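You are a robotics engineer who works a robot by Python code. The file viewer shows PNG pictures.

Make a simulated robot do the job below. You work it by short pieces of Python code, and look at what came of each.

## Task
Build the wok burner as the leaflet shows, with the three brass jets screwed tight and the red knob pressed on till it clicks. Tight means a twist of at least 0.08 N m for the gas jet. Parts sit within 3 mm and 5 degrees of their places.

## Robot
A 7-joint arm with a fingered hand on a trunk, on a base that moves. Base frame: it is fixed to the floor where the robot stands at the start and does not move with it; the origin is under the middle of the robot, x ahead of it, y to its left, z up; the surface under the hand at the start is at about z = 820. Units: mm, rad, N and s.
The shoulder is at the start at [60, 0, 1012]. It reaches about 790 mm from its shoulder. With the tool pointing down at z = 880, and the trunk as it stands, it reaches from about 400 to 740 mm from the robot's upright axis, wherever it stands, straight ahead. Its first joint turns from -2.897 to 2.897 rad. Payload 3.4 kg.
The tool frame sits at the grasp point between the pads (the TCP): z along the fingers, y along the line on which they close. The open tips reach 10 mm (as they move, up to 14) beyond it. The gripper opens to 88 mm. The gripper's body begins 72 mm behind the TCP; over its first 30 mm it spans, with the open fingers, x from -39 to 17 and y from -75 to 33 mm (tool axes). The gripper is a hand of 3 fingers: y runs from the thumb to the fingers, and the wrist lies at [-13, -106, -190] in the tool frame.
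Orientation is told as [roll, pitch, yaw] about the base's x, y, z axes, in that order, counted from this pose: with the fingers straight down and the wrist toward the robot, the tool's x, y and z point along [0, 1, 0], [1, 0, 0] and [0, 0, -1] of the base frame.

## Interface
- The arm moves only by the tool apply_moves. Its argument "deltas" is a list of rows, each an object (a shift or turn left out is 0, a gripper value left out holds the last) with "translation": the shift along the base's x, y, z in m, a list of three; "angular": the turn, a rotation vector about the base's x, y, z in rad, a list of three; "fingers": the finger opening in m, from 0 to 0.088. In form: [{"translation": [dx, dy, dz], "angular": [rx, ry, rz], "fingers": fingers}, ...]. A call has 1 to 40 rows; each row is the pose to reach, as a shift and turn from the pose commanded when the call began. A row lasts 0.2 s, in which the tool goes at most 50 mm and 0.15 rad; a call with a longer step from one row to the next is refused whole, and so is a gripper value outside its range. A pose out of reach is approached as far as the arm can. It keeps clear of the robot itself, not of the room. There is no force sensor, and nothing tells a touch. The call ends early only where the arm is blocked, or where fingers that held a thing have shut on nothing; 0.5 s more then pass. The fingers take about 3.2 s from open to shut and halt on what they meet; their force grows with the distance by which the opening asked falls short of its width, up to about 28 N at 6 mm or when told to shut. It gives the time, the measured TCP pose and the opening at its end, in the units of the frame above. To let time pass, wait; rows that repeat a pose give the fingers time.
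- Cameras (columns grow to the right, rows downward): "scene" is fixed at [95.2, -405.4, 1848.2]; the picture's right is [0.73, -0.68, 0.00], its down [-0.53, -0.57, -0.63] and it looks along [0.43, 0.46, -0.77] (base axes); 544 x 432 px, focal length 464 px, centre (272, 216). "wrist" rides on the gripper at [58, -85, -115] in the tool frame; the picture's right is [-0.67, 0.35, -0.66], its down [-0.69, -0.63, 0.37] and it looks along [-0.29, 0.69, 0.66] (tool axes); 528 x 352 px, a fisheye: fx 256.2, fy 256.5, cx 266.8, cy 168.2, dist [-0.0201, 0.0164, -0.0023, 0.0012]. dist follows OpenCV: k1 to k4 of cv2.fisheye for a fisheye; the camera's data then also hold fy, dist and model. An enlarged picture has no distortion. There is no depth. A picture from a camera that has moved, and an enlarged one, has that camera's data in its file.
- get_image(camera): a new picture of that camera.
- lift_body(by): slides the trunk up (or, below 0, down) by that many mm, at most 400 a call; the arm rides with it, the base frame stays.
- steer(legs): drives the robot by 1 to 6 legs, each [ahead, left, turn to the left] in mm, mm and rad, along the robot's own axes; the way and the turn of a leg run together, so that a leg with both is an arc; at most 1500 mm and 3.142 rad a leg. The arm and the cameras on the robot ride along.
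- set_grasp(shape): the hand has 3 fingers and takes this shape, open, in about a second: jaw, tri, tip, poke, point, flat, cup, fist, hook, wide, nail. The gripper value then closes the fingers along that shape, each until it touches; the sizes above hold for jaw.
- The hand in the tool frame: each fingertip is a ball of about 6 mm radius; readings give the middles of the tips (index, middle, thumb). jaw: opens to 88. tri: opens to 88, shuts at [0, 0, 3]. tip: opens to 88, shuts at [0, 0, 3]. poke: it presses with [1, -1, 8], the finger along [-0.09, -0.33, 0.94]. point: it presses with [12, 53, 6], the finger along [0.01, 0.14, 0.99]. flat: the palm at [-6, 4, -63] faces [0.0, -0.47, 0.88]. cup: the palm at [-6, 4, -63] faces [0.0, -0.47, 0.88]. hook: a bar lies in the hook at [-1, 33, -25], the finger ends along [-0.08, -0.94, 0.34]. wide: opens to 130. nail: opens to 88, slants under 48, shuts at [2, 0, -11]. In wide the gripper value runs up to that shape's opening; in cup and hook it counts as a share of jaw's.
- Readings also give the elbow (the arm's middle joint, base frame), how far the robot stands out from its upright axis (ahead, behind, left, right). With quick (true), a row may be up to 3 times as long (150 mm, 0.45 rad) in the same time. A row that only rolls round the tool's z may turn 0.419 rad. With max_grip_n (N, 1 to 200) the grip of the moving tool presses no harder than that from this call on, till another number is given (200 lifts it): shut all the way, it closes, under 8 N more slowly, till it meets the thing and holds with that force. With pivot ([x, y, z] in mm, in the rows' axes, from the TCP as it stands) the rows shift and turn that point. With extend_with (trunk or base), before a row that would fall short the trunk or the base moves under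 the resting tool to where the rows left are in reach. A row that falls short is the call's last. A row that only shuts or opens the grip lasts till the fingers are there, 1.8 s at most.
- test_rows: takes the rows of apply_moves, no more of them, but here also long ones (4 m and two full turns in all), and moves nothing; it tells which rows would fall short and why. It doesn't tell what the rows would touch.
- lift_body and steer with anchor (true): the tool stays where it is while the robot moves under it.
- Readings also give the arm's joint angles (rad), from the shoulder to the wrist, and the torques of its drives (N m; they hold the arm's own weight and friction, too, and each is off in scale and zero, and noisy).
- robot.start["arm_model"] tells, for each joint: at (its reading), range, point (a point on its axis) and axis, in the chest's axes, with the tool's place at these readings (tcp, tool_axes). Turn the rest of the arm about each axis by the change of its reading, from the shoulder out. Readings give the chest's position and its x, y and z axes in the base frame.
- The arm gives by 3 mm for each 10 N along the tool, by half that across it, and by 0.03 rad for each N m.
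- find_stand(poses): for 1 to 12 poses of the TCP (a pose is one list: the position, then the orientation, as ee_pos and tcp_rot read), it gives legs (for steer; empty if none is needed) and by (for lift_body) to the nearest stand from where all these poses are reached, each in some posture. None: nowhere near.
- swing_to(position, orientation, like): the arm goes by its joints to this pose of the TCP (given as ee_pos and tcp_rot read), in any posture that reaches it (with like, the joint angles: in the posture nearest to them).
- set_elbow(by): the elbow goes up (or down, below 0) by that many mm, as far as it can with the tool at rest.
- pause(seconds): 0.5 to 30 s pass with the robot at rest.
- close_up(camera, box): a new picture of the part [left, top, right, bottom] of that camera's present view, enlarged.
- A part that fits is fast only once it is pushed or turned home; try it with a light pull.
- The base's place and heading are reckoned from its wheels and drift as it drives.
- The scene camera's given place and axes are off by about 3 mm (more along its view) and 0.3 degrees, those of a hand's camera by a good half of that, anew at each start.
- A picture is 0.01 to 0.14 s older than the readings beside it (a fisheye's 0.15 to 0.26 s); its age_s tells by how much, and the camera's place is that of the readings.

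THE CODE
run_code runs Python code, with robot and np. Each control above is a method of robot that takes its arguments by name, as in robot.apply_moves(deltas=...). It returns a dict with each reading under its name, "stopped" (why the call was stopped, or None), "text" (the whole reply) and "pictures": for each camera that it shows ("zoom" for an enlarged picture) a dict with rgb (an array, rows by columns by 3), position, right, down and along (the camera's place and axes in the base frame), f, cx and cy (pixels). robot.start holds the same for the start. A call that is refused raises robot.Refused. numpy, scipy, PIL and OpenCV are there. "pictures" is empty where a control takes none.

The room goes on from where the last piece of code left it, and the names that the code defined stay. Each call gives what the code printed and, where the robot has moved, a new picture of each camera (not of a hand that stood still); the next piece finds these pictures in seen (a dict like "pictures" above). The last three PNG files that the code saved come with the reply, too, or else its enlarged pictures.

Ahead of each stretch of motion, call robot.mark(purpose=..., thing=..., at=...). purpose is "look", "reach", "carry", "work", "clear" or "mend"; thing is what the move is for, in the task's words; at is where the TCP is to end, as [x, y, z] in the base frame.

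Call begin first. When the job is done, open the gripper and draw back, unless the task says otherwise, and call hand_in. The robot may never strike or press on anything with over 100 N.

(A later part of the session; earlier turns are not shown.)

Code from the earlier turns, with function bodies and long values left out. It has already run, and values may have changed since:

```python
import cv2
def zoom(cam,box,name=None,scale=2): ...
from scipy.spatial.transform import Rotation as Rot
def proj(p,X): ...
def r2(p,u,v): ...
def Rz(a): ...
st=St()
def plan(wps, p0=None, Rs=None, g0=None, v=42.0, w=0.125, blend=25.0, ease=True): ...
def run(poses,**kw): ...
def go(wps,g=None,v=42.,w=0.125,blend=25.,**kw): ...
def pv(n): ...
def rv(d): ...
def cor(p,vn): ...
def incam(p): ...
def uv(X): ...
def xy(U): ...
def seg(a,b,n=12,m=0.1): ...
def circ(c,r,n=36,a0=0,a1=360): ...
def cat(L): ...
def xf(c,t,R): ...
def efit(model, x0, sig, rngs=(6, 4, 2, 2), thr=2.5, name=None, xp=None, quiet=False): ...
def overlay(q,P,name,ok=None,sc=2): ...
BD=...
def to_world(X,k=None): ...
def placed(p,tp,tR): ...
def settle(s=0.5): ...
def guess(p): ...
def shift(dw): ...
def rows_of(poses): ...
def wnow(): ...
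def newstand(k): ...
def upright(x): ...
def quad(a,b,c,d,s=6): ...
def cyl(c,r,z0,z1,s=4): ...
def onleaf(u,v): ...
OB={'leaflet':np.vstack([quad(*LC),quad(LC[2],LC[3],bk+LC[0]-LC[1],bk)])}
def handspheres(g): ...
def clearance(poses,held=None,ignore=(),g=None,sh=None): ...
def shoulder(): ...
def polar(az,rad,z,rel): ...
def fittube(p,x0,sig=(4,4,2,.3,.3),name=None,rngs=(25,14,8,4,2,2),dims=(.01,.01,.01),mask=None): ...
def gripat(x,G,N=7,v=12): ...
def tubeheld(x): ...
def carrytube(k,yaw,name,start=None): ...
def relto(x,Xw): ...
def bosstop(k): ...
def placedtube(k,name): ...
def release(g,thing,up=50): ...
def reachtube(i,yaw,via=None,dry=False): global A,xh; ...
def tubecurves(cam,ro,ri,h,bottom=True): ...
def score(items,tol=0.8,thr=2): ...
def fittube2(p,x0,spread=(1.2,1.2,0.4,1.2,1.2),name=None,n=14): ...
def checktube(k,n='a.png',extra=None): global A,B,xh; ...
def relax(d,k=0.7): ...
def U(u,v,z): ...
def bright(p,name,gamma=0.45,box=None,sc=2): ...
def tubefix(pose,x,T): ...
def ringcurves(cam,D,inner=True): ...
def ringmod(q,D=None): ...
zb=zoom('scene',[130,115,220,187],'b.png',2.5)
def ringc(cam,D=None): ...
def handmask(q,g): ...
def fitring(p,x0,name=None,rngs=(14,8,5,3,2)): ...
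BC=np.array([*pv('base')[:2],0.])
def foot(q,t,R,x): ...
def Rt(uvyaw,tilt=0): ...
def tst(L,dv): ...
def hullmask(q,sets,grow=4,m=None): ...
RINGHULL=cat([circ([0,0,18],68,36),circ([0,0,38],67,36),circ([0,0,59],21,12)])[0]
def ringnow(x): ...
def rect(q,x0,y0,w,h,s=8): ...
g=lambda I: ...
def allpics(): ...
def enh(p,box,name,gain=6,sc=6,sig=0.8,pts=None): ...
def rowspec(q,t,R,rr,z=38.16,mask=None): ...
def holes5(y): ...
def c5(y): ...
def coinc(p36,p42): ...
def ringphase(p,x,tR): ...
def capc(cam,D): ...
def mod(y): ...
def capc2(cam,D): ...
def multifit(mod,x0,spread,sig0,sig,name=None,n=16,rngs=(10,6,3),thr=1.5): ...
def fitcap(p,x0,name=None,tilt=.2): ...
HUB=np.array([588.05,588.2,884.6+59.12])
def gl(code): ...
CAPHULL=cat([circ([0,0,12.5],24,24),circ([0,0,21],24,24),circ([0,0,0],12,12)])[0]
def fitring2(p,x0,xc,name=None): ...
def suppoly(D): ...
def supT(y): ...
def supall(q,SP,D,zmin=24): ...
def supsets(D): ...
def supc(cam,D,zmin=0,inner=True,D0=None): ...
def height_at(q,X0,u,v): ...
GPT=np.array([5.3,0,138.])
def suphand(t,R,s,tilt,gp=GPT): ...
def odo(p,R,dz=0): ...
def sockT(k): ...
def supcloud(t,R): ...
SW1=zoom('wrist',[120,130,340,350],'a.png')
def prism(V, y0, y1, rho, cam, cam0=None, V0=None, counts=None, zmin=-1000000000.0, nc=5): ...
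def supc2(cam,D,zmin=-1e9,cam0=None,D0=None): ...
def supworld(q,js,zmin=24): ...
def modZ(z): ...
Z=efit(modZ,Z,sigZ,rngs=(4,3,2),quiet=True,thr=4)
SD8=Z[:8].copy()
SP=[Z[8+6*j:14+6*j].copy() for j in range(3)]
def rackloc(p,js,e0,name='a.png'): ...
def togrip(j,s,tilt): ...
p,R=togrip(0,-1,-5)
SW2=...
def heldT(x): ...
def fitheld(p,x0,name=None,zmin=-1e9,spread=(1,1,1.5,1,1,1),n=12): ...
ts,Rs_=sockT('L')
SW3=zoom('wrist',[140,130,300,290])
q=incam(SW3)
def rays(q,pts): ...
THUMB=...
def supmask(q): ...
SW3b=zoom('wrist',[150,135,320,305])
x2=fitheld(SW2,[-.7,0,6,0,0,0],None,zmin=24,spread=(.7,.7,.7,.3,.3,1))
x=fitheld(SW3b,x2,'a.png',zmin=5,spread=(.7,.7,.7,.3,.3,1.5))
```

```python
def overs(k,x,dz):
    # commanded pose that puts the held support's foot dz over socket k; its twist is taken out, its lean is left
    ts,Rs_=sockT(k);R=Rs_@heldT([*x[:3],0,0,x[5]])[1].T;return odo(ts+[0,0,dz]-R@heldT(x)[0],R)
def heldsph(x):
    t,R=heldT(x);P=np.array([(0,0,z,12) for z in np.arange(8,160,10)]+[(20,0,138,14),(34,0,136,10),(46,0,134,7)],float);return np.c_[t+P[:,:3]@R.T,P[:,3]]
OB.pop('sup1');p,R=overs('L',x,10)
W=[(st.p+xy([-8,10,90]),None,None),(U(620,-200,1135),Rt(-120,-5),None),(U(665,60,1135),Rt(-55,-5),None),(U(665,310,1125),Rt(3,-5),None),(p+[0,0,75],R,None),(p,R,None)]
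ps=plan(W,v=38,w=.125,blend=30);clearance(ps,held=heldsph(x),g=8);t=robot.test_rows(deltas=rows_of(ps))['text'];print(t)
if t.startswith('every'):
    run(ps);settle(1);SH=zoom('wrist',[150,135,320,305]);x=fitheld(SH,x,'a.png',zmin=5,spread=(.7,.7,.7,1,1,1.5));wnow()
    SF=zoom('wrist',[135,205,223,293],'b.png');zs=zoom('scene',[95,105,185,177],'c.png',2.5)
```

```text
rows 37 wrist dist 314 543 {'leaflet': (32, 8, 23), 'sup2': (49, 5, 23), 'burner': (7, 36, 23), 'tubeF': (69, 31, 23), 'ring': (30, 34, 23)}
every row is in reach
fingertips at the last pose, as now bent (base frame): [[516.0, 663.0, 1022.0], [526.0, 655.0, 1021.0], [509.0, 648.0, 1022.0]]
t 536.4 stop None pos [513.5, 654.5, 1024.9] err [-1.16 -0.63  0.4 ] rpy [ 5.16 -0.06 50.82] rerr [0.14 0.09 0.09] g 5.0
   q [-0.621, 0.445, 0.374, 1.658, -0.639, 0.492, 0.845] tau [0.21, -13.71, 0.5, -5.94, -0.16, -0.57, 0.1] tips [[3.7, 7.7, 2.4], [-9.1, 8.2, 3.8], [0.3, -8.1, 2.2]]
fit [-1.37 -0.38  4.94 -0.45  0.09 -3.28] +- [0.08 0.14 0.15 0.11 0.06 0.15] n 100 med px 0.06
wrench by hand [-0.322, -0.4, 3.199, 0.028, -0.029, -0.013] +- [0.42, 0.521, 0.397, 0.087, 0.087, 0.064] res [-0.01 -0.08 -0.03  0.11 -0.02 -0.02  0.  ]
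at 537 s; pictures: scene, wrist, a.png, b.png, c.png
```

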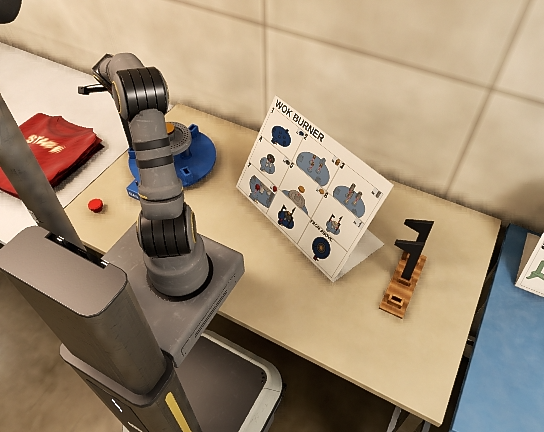

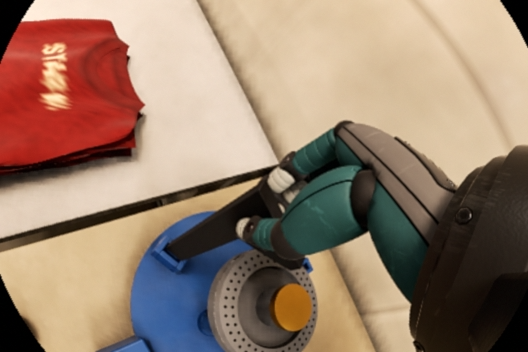

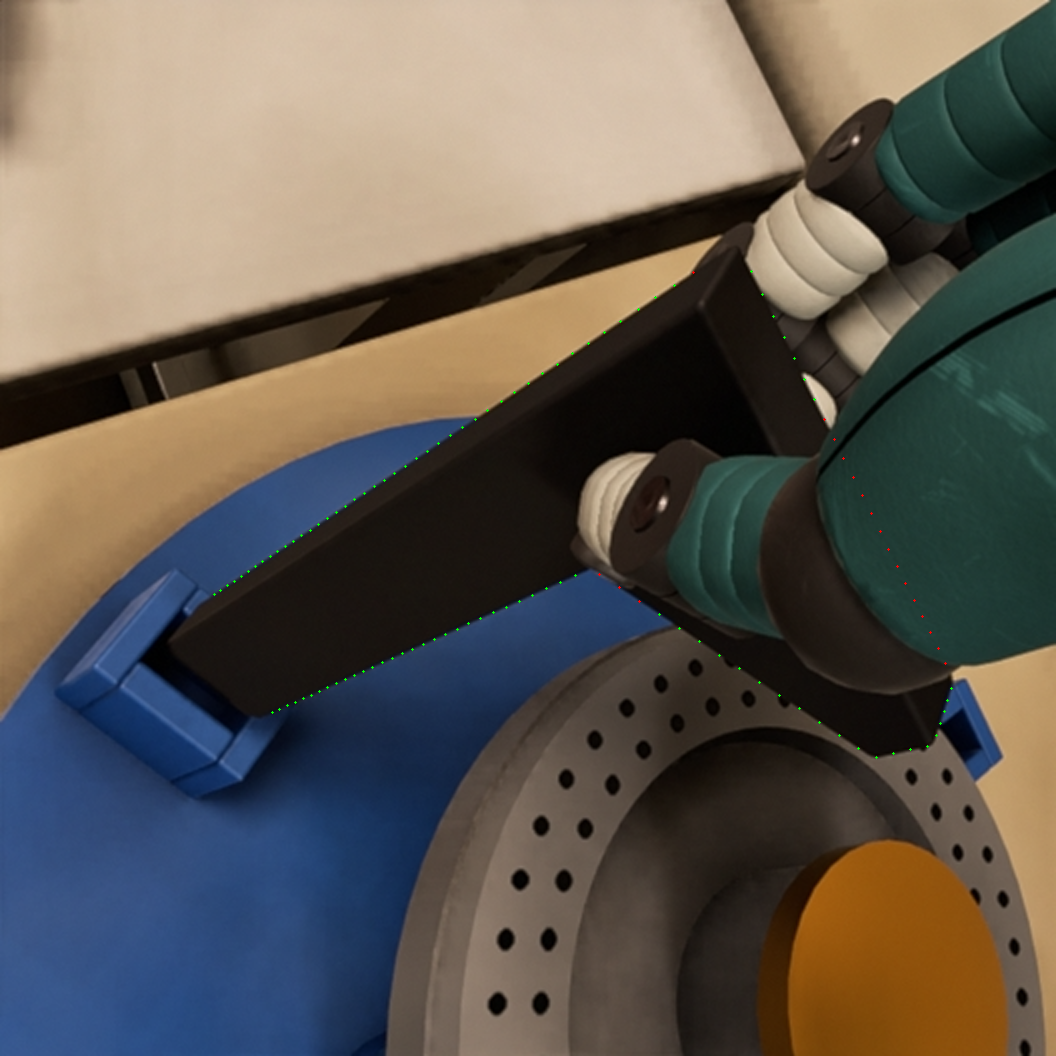

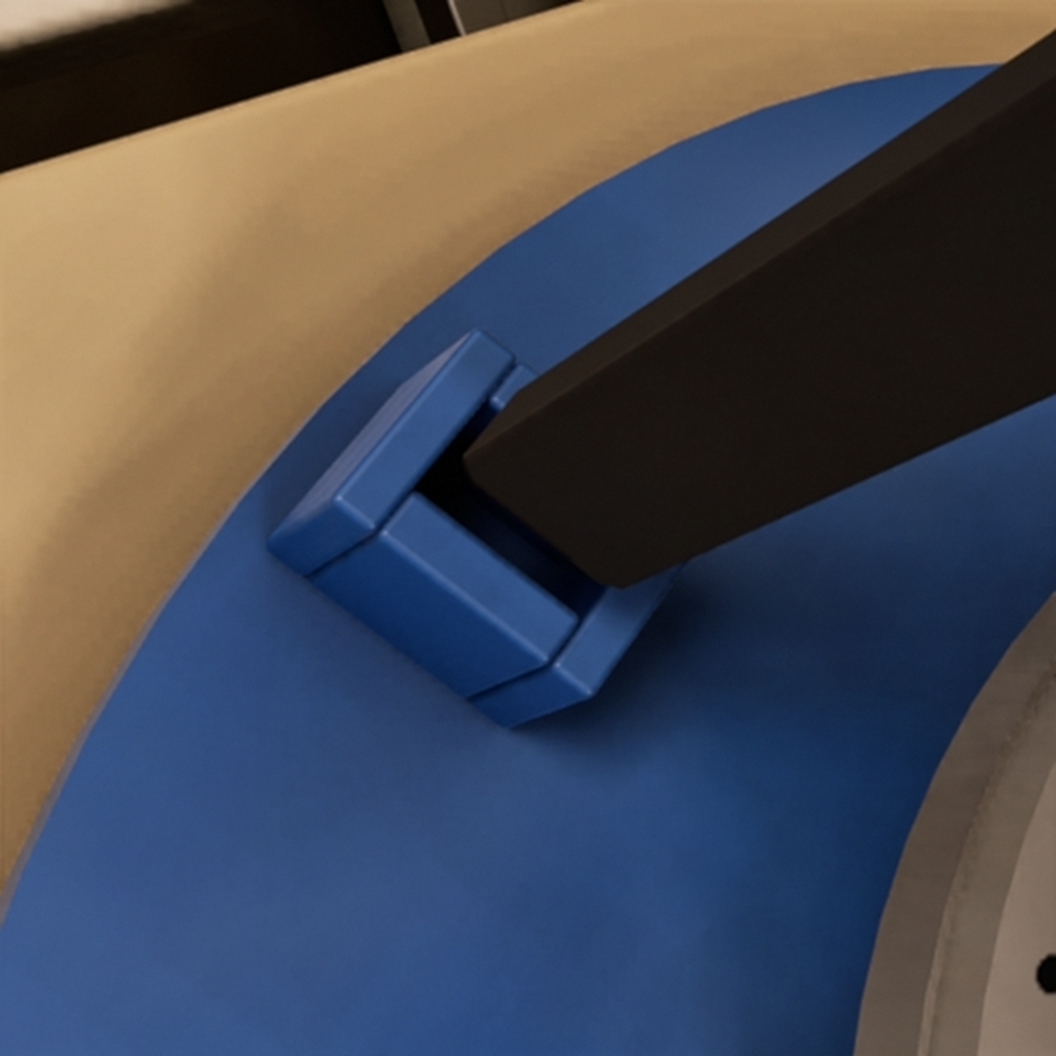

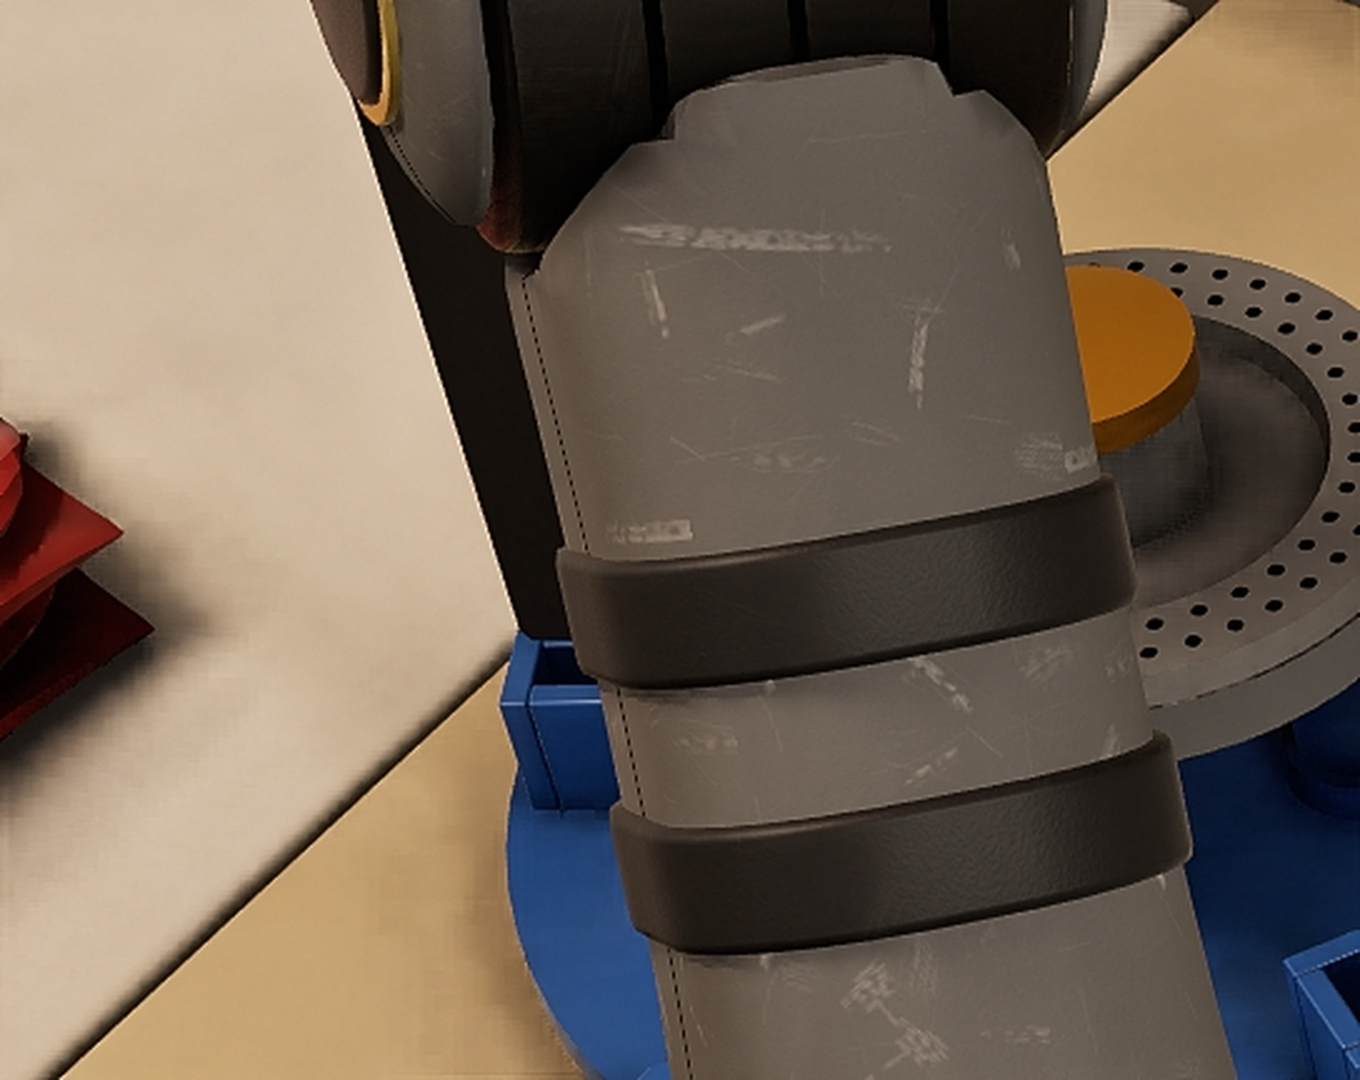

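```python
def sockc(cam,K,cam0=None):
    a,b,ai,bi=K[:4];rho=.8;cam0=cam if cam0 is None else cam0;f=lambda a:np.array([(-a,-40),(a,-40),(a,0),(-a,0)],float)
    L=[prism(f(a),-b,b,rho,cam,cam0,f(17.5),[1,10,16,10],zmin=-26,nc=10)]
    for ax,h,l in((0,ai,bi),(1,bi,ai)):
        s=np.sign(cam0[ax]);A=np.zeros(3);B_=np.zeros(3);A[ax]=B_[ax]=s*(h+rho);A[1-ax]=-l;B_[1-ax]=l;A[2]=B_[2]=-rho
        P,T=seg(A,B_,[8,16][ax],.12);u=np.cross(T,P-cam);u/=np.linalg.norm(u,axis=1)[:,None];L.append((P-rho*u*(s*np.sign(u[:,ax]))[:,None],T))
    return cat(L)
qz=cor(zb,'s0');qz2=cor(zoom('scene',[95,105,185,177]),'s0')
def modK(z):
    out=[]
    for i,k in enumerate('BLR'):
        t,R=sockT(k);cam=R.T@(qz['position']-t);out.append(xf(sockc(cam,z[:4]),t+R@[z[4+2*i],z[5+2*i],0],R))
    return [(qz,*cat(out))]
zK=efit(modK,[17.5,11.6,11.5,5.6]+[0]*6,[1]*4+[1]*6,name='c.png',rngs=(3,2,2));KD=zK[:4]
def footrel(k,x,SF,WB=None,name='b.png'):
    t,R=heldT(x);hull=[t+P@R.T for P in supsets(SD8[:7])]
    if WB is not None:
        q=incam(WB);WB['mask']=hullmask(q,hull,m=handmask(q,8),grow=2);tp,tR=guess(WB);qw=placed(WB,tp,tR)
        WB['mask']=hullmask(qw,[HUB+CAPHULL-[0,0,12.5]]+[tt+P@RR.T for tt,RR in PLACED.values() for P in supsets(SD8[:7])],m=WB['mask'],grow=4)
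        rc=xf(ringc(qw['position']-HUB),HUB-[0,0,59.12],np.eye(3));pl=xf(circ([0,0,BD[2]],BD[3],160,-165,165),BC,Rz(np.radians(pv('base')[2])))
        W2_=dict(WB);W2_['mask']=hullmask(qw,[HUB-[0,0,59.12]+RINGHULL],m=WB['mask'],grow=4)
        e=efit(lambda e:[(placed(WB,tp+e[:3],rv(e[3:])@tR),*rc),(placed(W2_,tp+e[:3],rv(e[3:])@tR),*pl)],np.zeros(6),[4,4,2,.1,.1,.3],rngs=(6,3,2),name=['a.png',None]);st.tp,st.tR=tp+e[:3],rv(e[3:])@tR
    ts,Rs_=sockT(k);q=placed(SF,st.tp,st.tR);q['mask']=hullmask(incam(SF),hull,grow=4);q['mask']=hullmask(q,[HUB-[0,0,59.12]+RINGHULL],m=q['mask'],grow=4);cam=Rs_.T@(q['position']-ts)
    e=efit(lambda e:[(q,*xf(sockc(cam,KD),ts+Rs_@[e[0],e[1],0],Rs_@rv([0,0,e[2]])))],[0,0,0],[2,2,.5],rngs=(6,3,2),name=name,thr=2)
    ts=ts+Rs_@[e[0],e[1],0];Rs_=Rs_@rv([0,0,e[2]]);d=st.tp+st.tR@t-ts;rot=np.degrees(Rot.from_matrix(Rs_.T@st.tR@R).as_rotvec())
    st.off=st.tp-to_world(st.p);print('foot in socket axes',Rs_.T@d,'turn',rot,'off',st.off);return d,Rs_@rot
PLACED={}
WB=zoom('wrist',[110,150,330,350]);d,rot=footrel('L',x,SF,WB)
```

```text
fit [17.63 11.46 11.55  5.54 -0.42 -0.41 -0.38  0.31 -0.03  0.21] +- [0.08 0.07 0.11 0.09 0.1  0.08 0.11 0.12 0.12 0.08] n 188 med px 0.11
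fit [-0.63 -0.8   1.37  0.21  0.04  0.  ] +- [0.38 0.43 0.14 0.05 0.05 0.3 ] n 278 med px 0.17
fit [ 0.03 -0.66  0.38] +- [0.04 0.04 0.22] n 54 med px 0.26
foot in socket axes [-0.17 -0.91 11.79] turn [-0.28  0.36 -0.56] off [-0.97 -1.44 -0.36]
at 537 s; pictures: c.png, a.png, b.png
```

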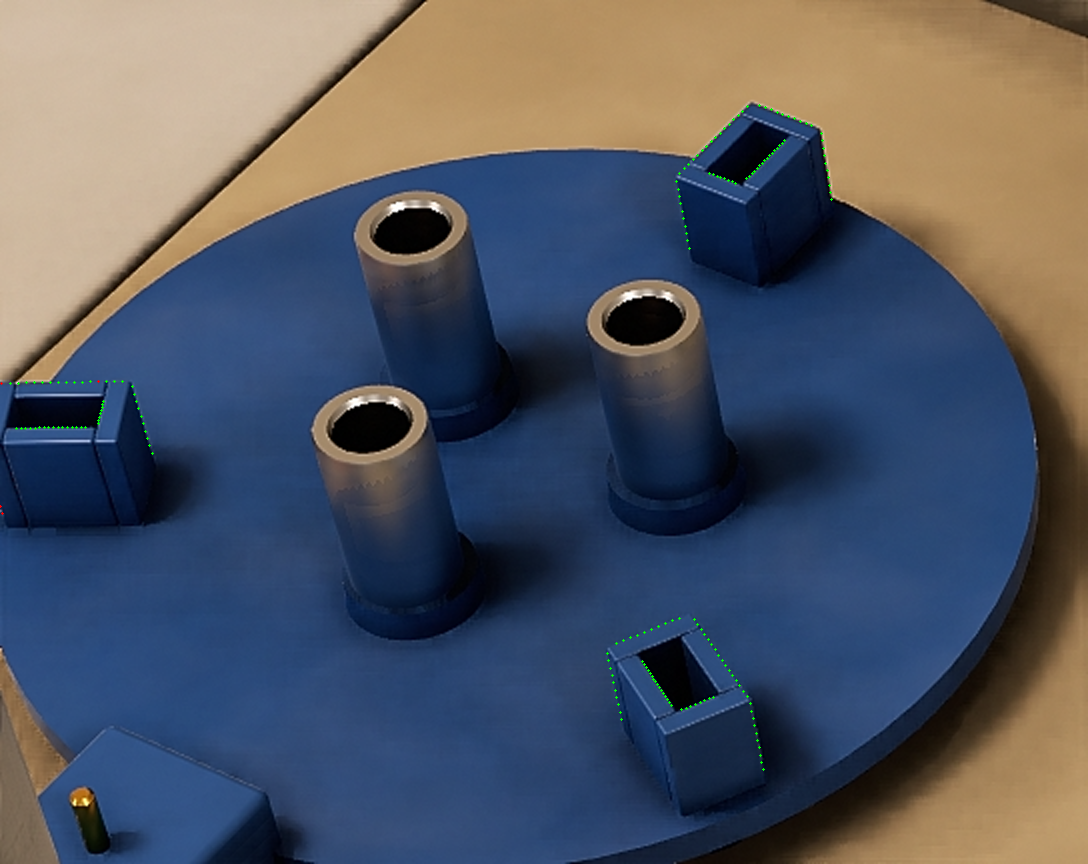

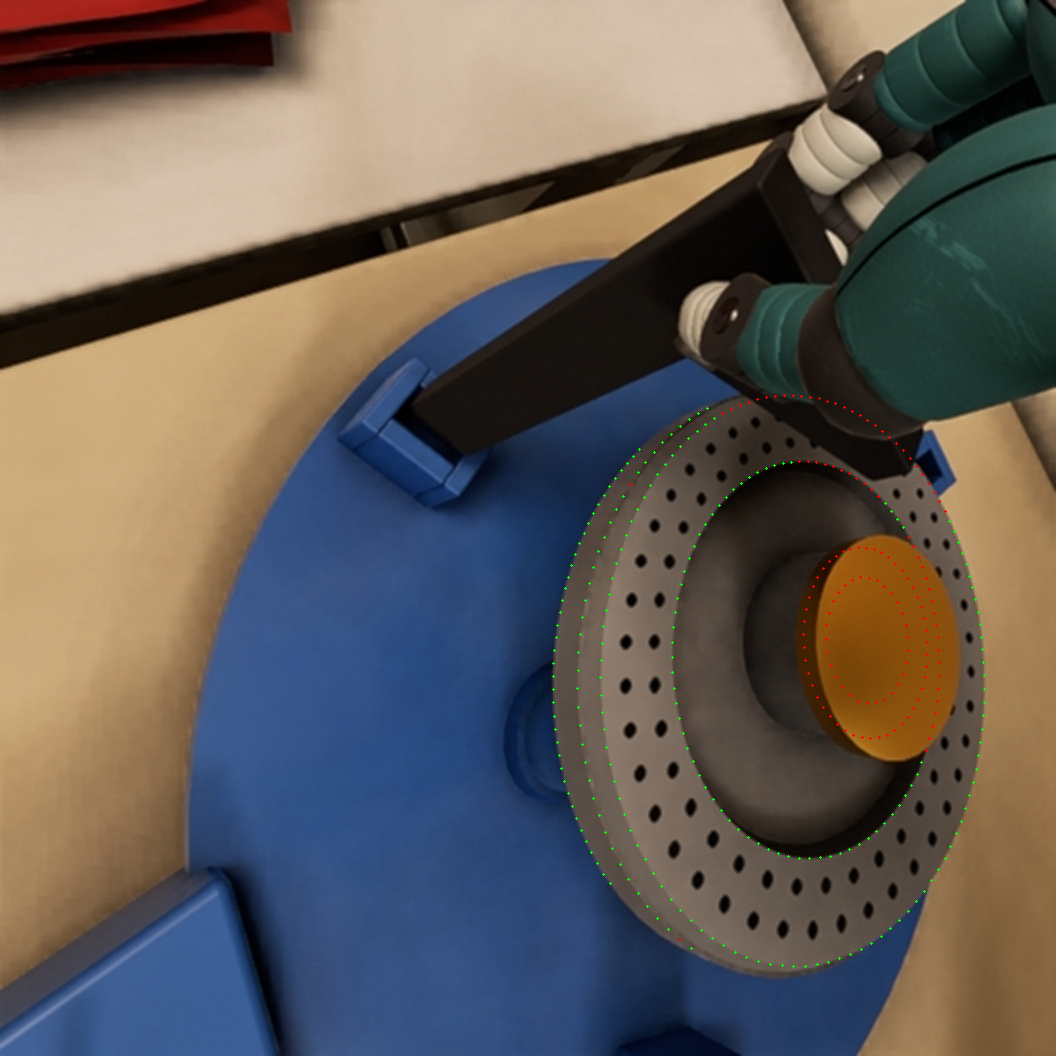

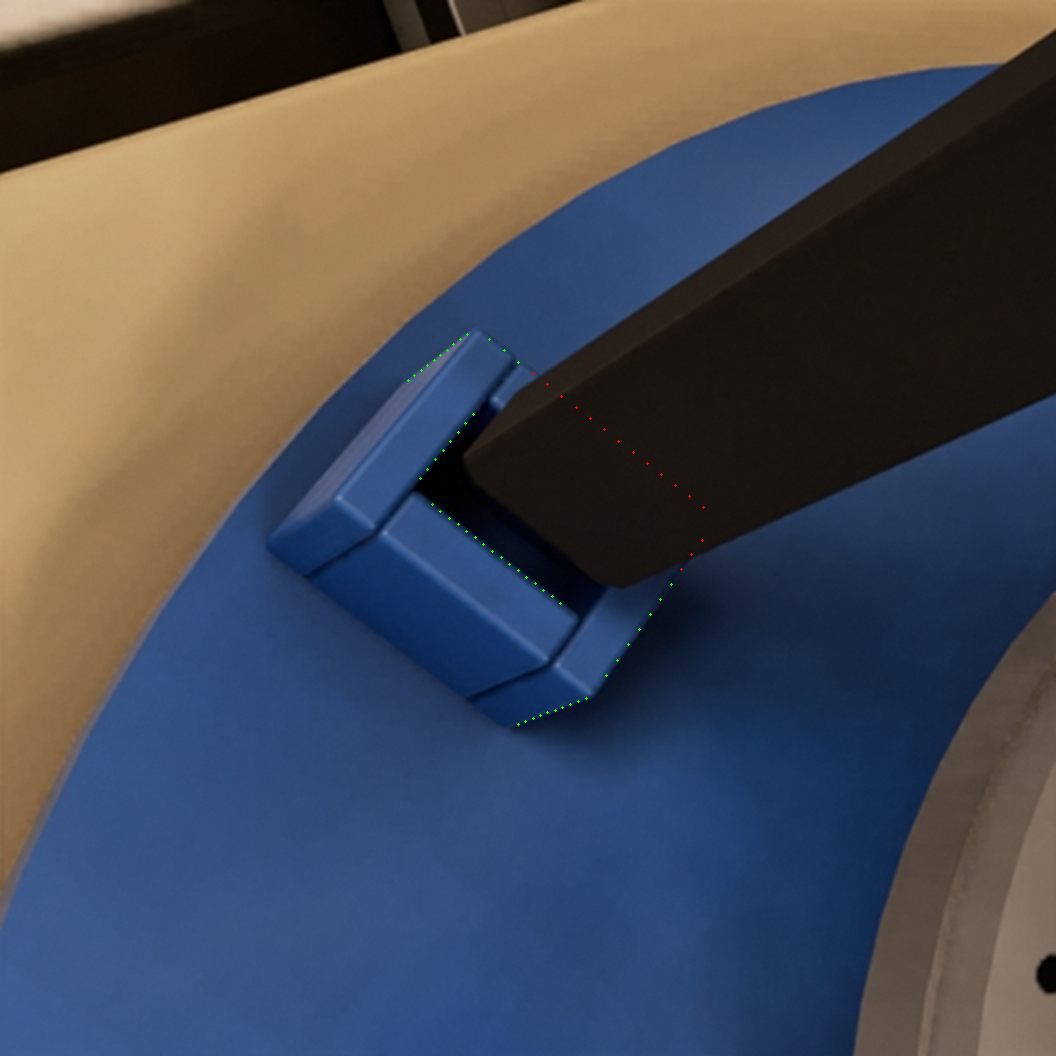

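```python
def supmove(x,d,rot,top,depth=None,k=1.,fast=5,slow=4):
    t,_=heldT(x);Rn=rv(-k*rot)@st.R;e=st.R@t-Rn@t
    b=shift(-d+[0,0,top])+e;ps=plan([(b+[0,0,max(0,(d[2]-top)*.5)],Rn,None),(b,None,None)],v=fast,blend=1.5,ease=False)
    if depth is not None:
        zs_=[2,4.5]+list(np.linspace(8,top+depth,int(np.ceil((top+depth-8)/slow))+1));ps+=[(b-[0,0,z],Rn,None) for z in zs_]
    return run(ps)
def suplook(k,x,zmin=5):
    settle();SH=zoom('wrist',st.boxes[0]);SF=zoom('wrist',st.boxes[1]);WB=zoom('wrist',st.boxes[2]);x=fitheld(SH,x,None,zmin=zmin,spread=(.5,.5,.5,.5,.5,1),n=6);w=wnow();d,rot=footrel(k,x,SF,WB)
    q=incam(SF);t,R=heldT(x);overlay(q,xf(supc2(R.T@(q['position']-t),SD8),t,R)[0],'a.png');return x,d,rot
st.boxes=[[150,135,320,305],[135,205,223,293],[110,150,330,350]]
supmove(x,d,rot*[0,0,1],3);x,d,rot=suplook('L',x)
zs=zoom('scene',[110,128,155,164]);qs=cor(zs,'s0');t,R=heldT(x);t,R=st.tp+st.tR@t,st.tR@R;overlay(qs,xf(supc2(R.T@(qs['position']-t),SD8),t,R)[0],'c.png')
```

```text
t 538.1 stop None pos [516.1, 654.1, 1016.4] err [ 0.68 -1.64  0.7 ] rpy [ 5.16 -0.17 51.39] rerr [0.23 0.01 0.11] g 5.0
   q [-0.625, 0.461, 0.365, 1.667, -0.653, 0.468, 0.85] tau [-0.16, -12.86, 0.13, -5.98, -0.25, -0.61, 0.17] tips [[3.7, 7.7, 2.4], [-9.1, 8.2, 3.8], [0.3, -8.1, 2.2]]
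fit [-1.38 -0.35  4.97 -0.51  0.05 -3.29] +- [0.08 0.13 0.14 0.11 0.06 0.16] n 99 med px 0.05
wrench by hand [-0.74, -0.693, 3.721, 0.043, -0.041, -0.02] +- [0.423, 0.525, 0.406, 0.086, 0.088, 0.064] res [-0.02 -0.12 -0.05  0.16 -0.03 -0.02  0.01]
fit [-0.51 -0.85  0.91  0.16  0.03  0.  ] +- [0.38 0.42 0.13 0.05 0.05 0.3 ] n 274 med px 0.16
fit [-0.17 -1.04  0.14] +- [0.04 0.03 0.24] n 55 med px 0.19
foot in socket axes [1.03 0.05 2.73] turn [-0.32  0.3   0.23] off [-0.62 -2.07 -0.59]
at 539 s; pictures: scene, wrist, b.png, a.png, c.png
```

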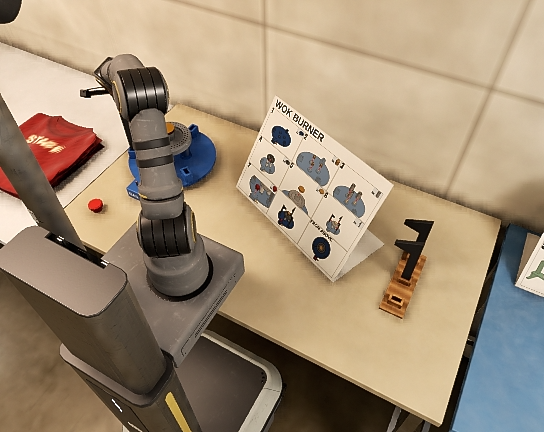

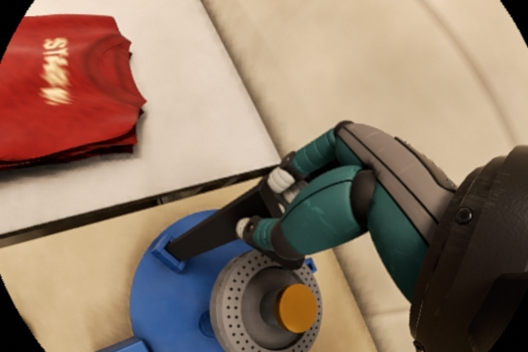

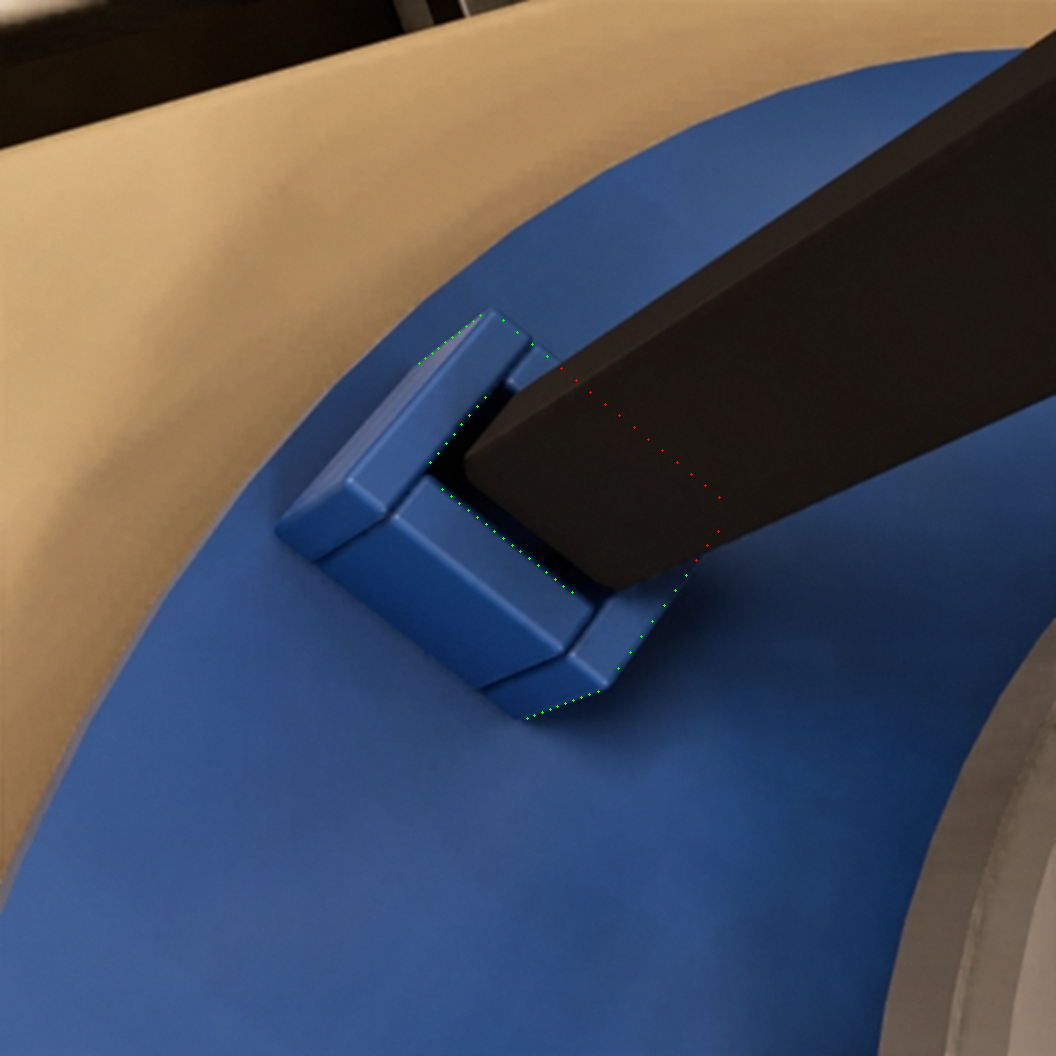

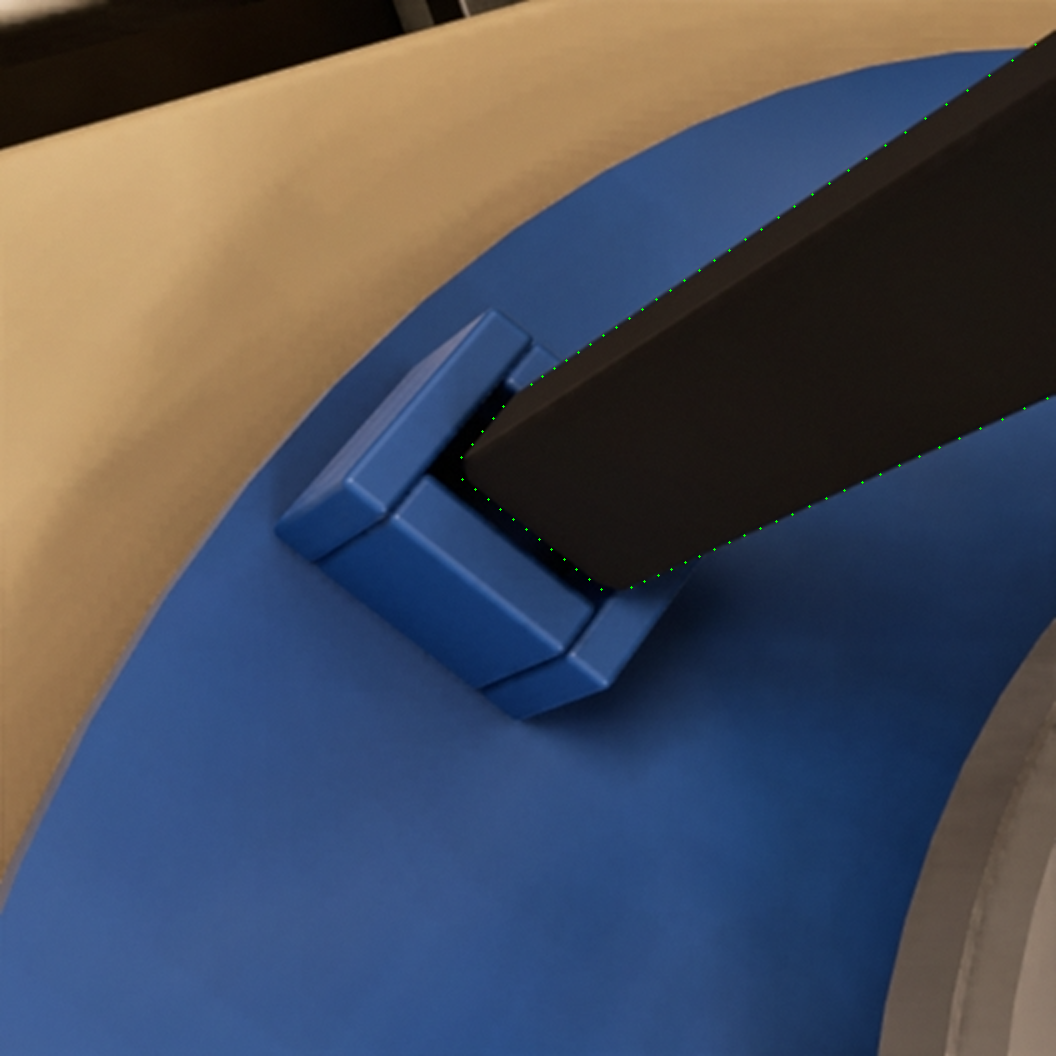

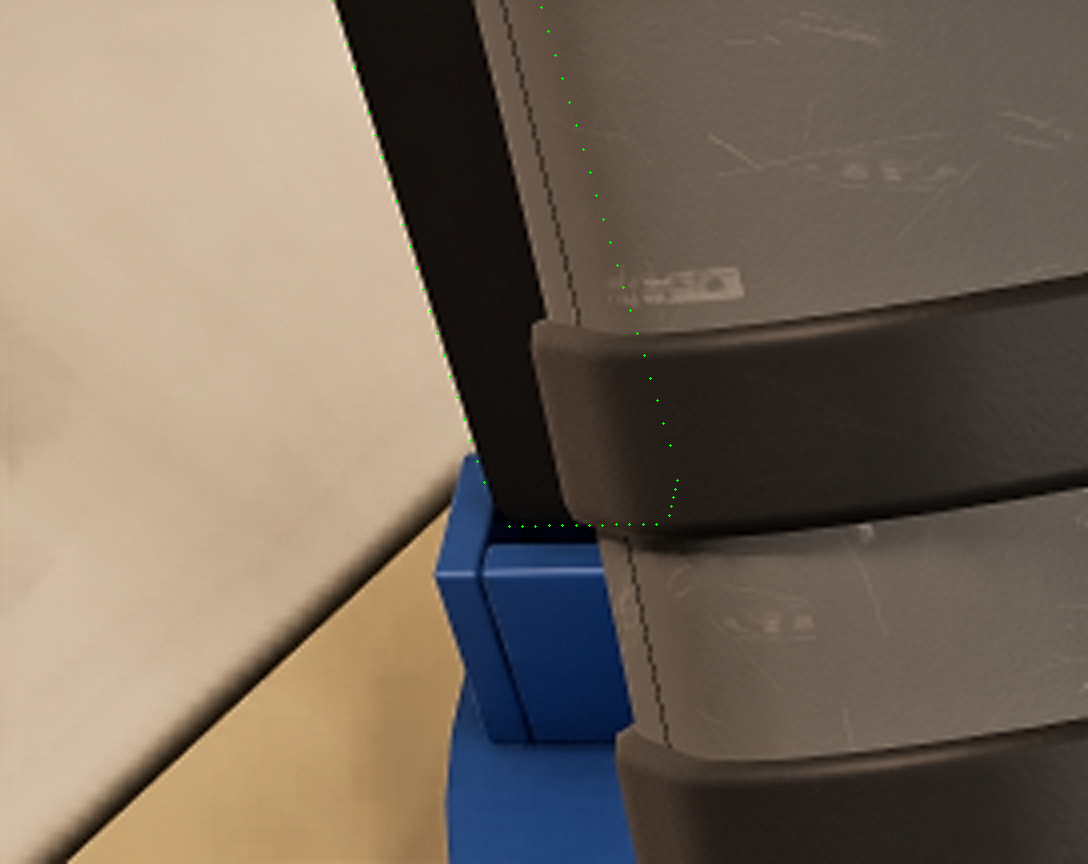

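```python
b=shift(-d*[1,1,0]);run([(b-[0,0,z],st.R,None) for z in(.5,1.5,3,5.5,8.5)]);x,d,rot=suplook('L',x,zmin=10)
```

```text
t 540.1 stop None pos [514.5, 656.3, 1008.5] err [-0.12 -0.09  1.3 ] rpy [ 5.21 -0.11 51.39] rerr [0.22 0.1  0.11] g 4.4
   q [-0.642, 0.475, 0.347, 1.67, -0.67, 0.45, 0.873] tau [-0.26, -12.99, 0.21, -6.29, -0.27, -0.53, 0.16] tips [[5.5, 7.7, 3.2], [-10.1, 8.5, 3.1], [-0.8, -10.0, 0.9]]
fit [-1.63 -0.54  5.11 -0.76 -0.35 -1.22] +- [0.09 0.15 0.16 0.12 0.06 0.17] n 97 med px 0.07
wrench by hand [-0.462, -0.872, 3.528, 0.071, -0.017, 0.03] +- [0.427, 0.529, 0.412, 0.086, 0.088, 0.064] res [ 0.01 -0.14 -0.1   0.18 -0.01 -0.03  0.  ]
fit [-0.91 -0.97  1.01  0.17 -0.01 -0.  ] +- [0.39 0.42 0.14 0.05 0.05 0.3 ] n 268 med px 0.18
fit [ 0.08 -0.76  0.53] +- [0.05 0.08 0.29] n 32 med px 0.29
foot in socket axes [ 0.32 -0.54 -5.53] turn [-0.61 -0.13  1.89] off [-0.65 -1.01 -0.15]
at 541 s; pictures: scene, wrist, b.png, a.png
```

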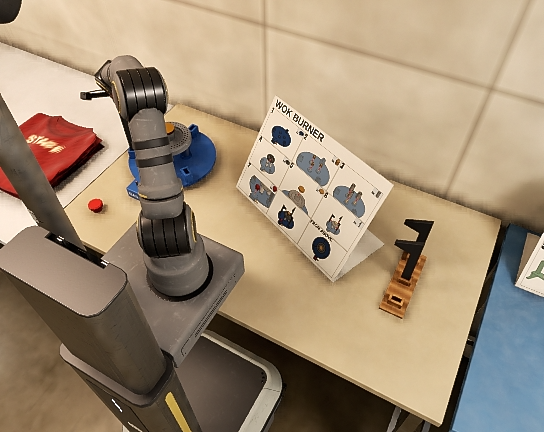

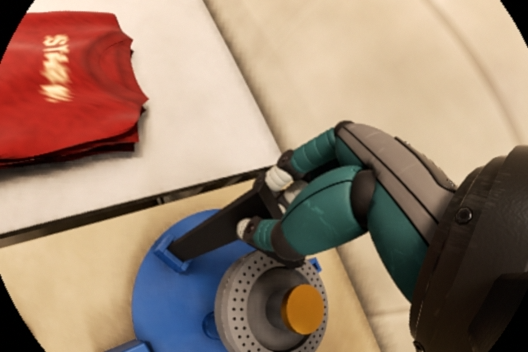

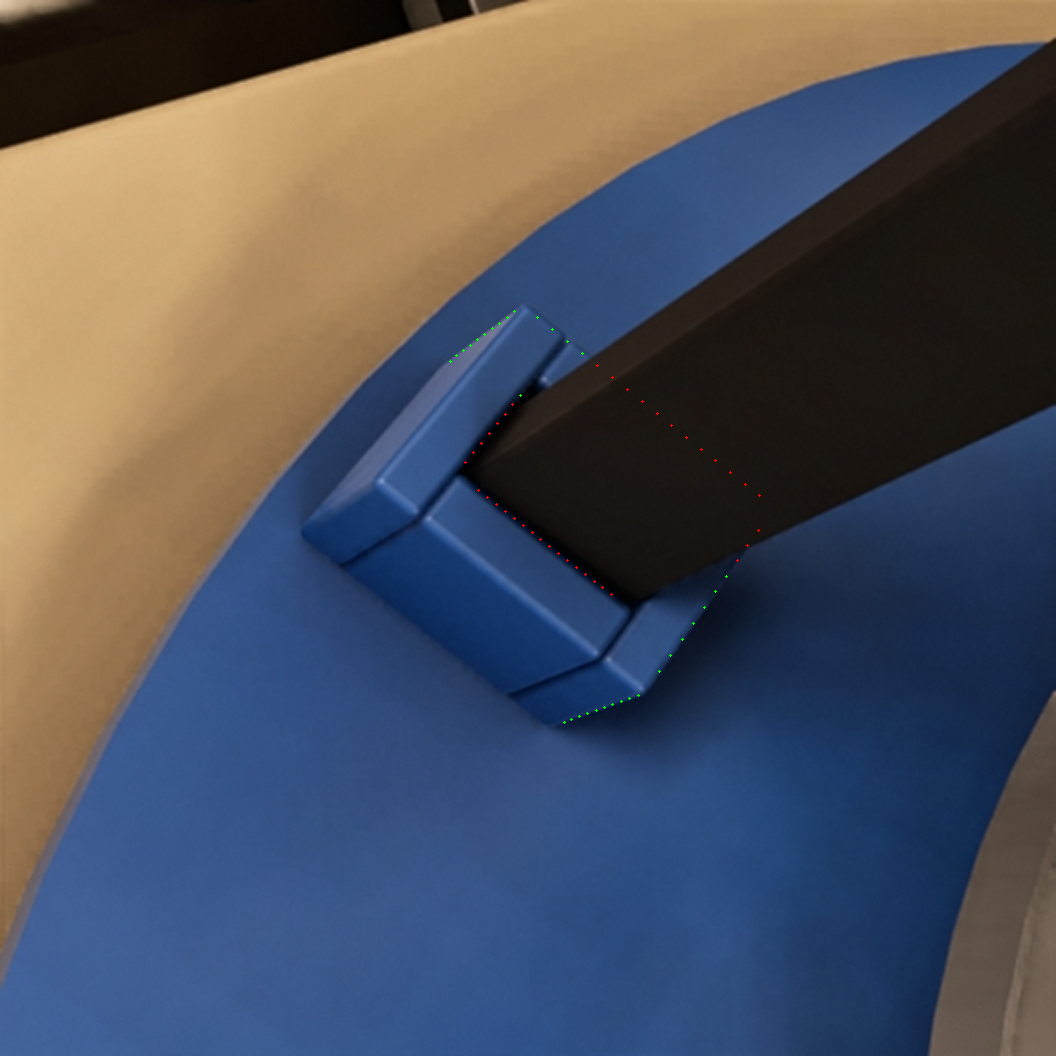

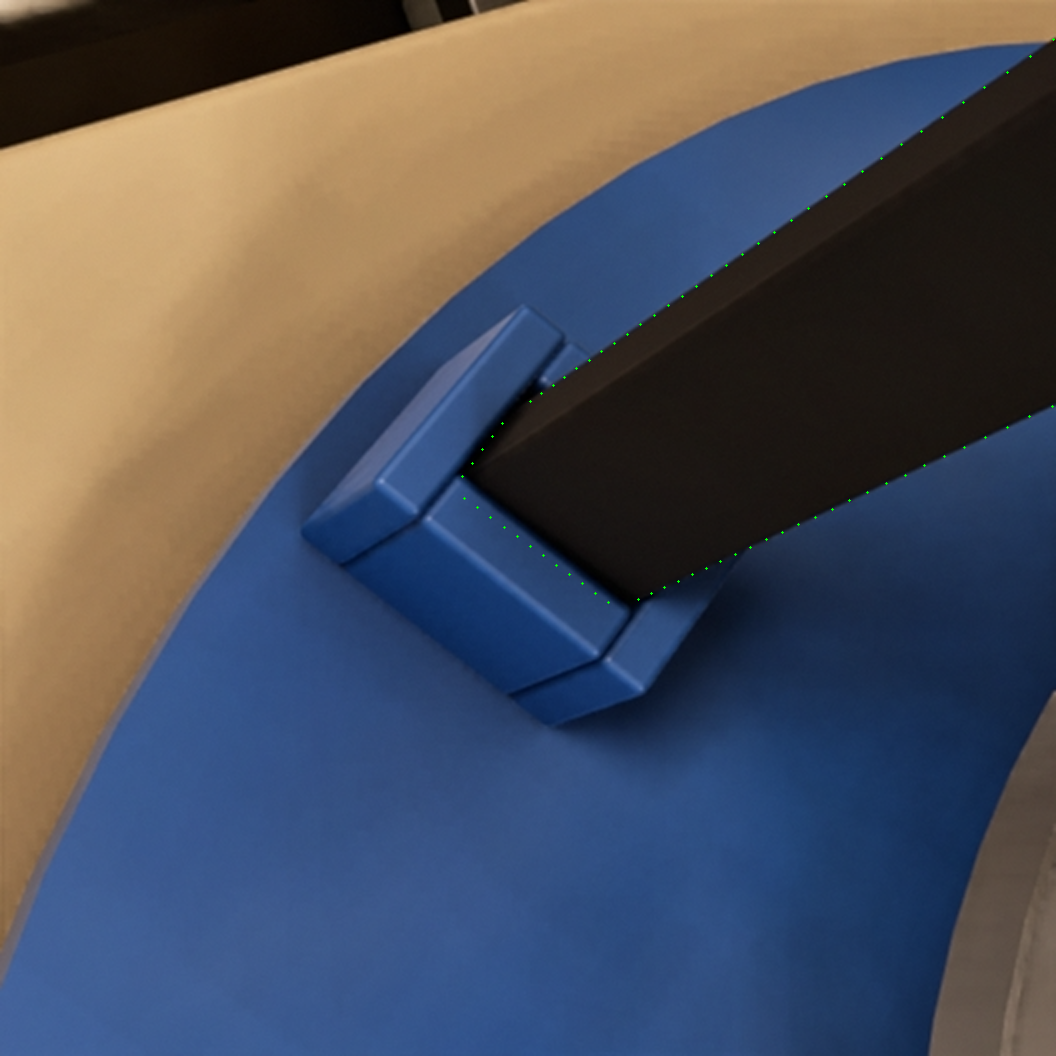

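```python
def suphome(k,x,d,rot,depth=32):
    top=d+np.cross(np.radians(rot*[1,1,0]),[0,0,138.]);p=shift([-.8*top[0],-.8*top[1],-depth-d[2]]);Rn=rv([0,0,-.7*rot[2]])@st.R
    return run(plan([(st.p+(p-st.p)*[1,1,.4],Rn,None),(p,None,None)],v=5,blend=2,ease=False))
suphome('L',x,d,rot);x,d,rot=suplook('L',x,zmin=36)
```

```text
t 542.2 stop None pos [514.4, 656.5, 984.2] err [0.28 0.65 3.47] rpy [ 5.21 -0.17 50.02] rerr [0.27 0.05 0.05] g 3.9
   q [-0.707, 0.511, 0.272, 1.689, -0.74, 0.398, 0.979] tau [-0.51, -10.43, -0.14, -4.36, -0.17, -0.1, 0.09] tips [[4.3, 8.1, 3.4], [-10.1, 8.5, 3.1], [-0.4, -9.1, 2.1]]
fit [-1.69 -0.56  4.61 -1.22 -0.2  -3.89] +- [0.08 0.13 0.15 0.13 0.06 0.16] n 97 med px 0.06
wrench by hand [-0.087, 0.384, -2.444, -0.023, 0.009, 0.01] +- [0.439, 0.539, 0.434, 0.085, 0.09, 0.063] res [-0.03  0.04 -0.01 -0.06  0.01  0.01 -0.  ]
fit [-0.29 -0.73  2.33  0.16 -0.04  0.  ] +- [0.39 0.42 0.12 0.05 0.06 0.3 ] n 216 med px 0.16
fit [ 0.11 -0.45  0.29] +- [0.05 0.07 0.25] n 30 med px 0.34
foot in socket axes [  0.07  -0.76 -28.67] turn [-0.9   0.02 -1.87] off [ 0.23 -0.17  2.66]
at 543 s; pictures: scene, wrist, b.png, a.png
```

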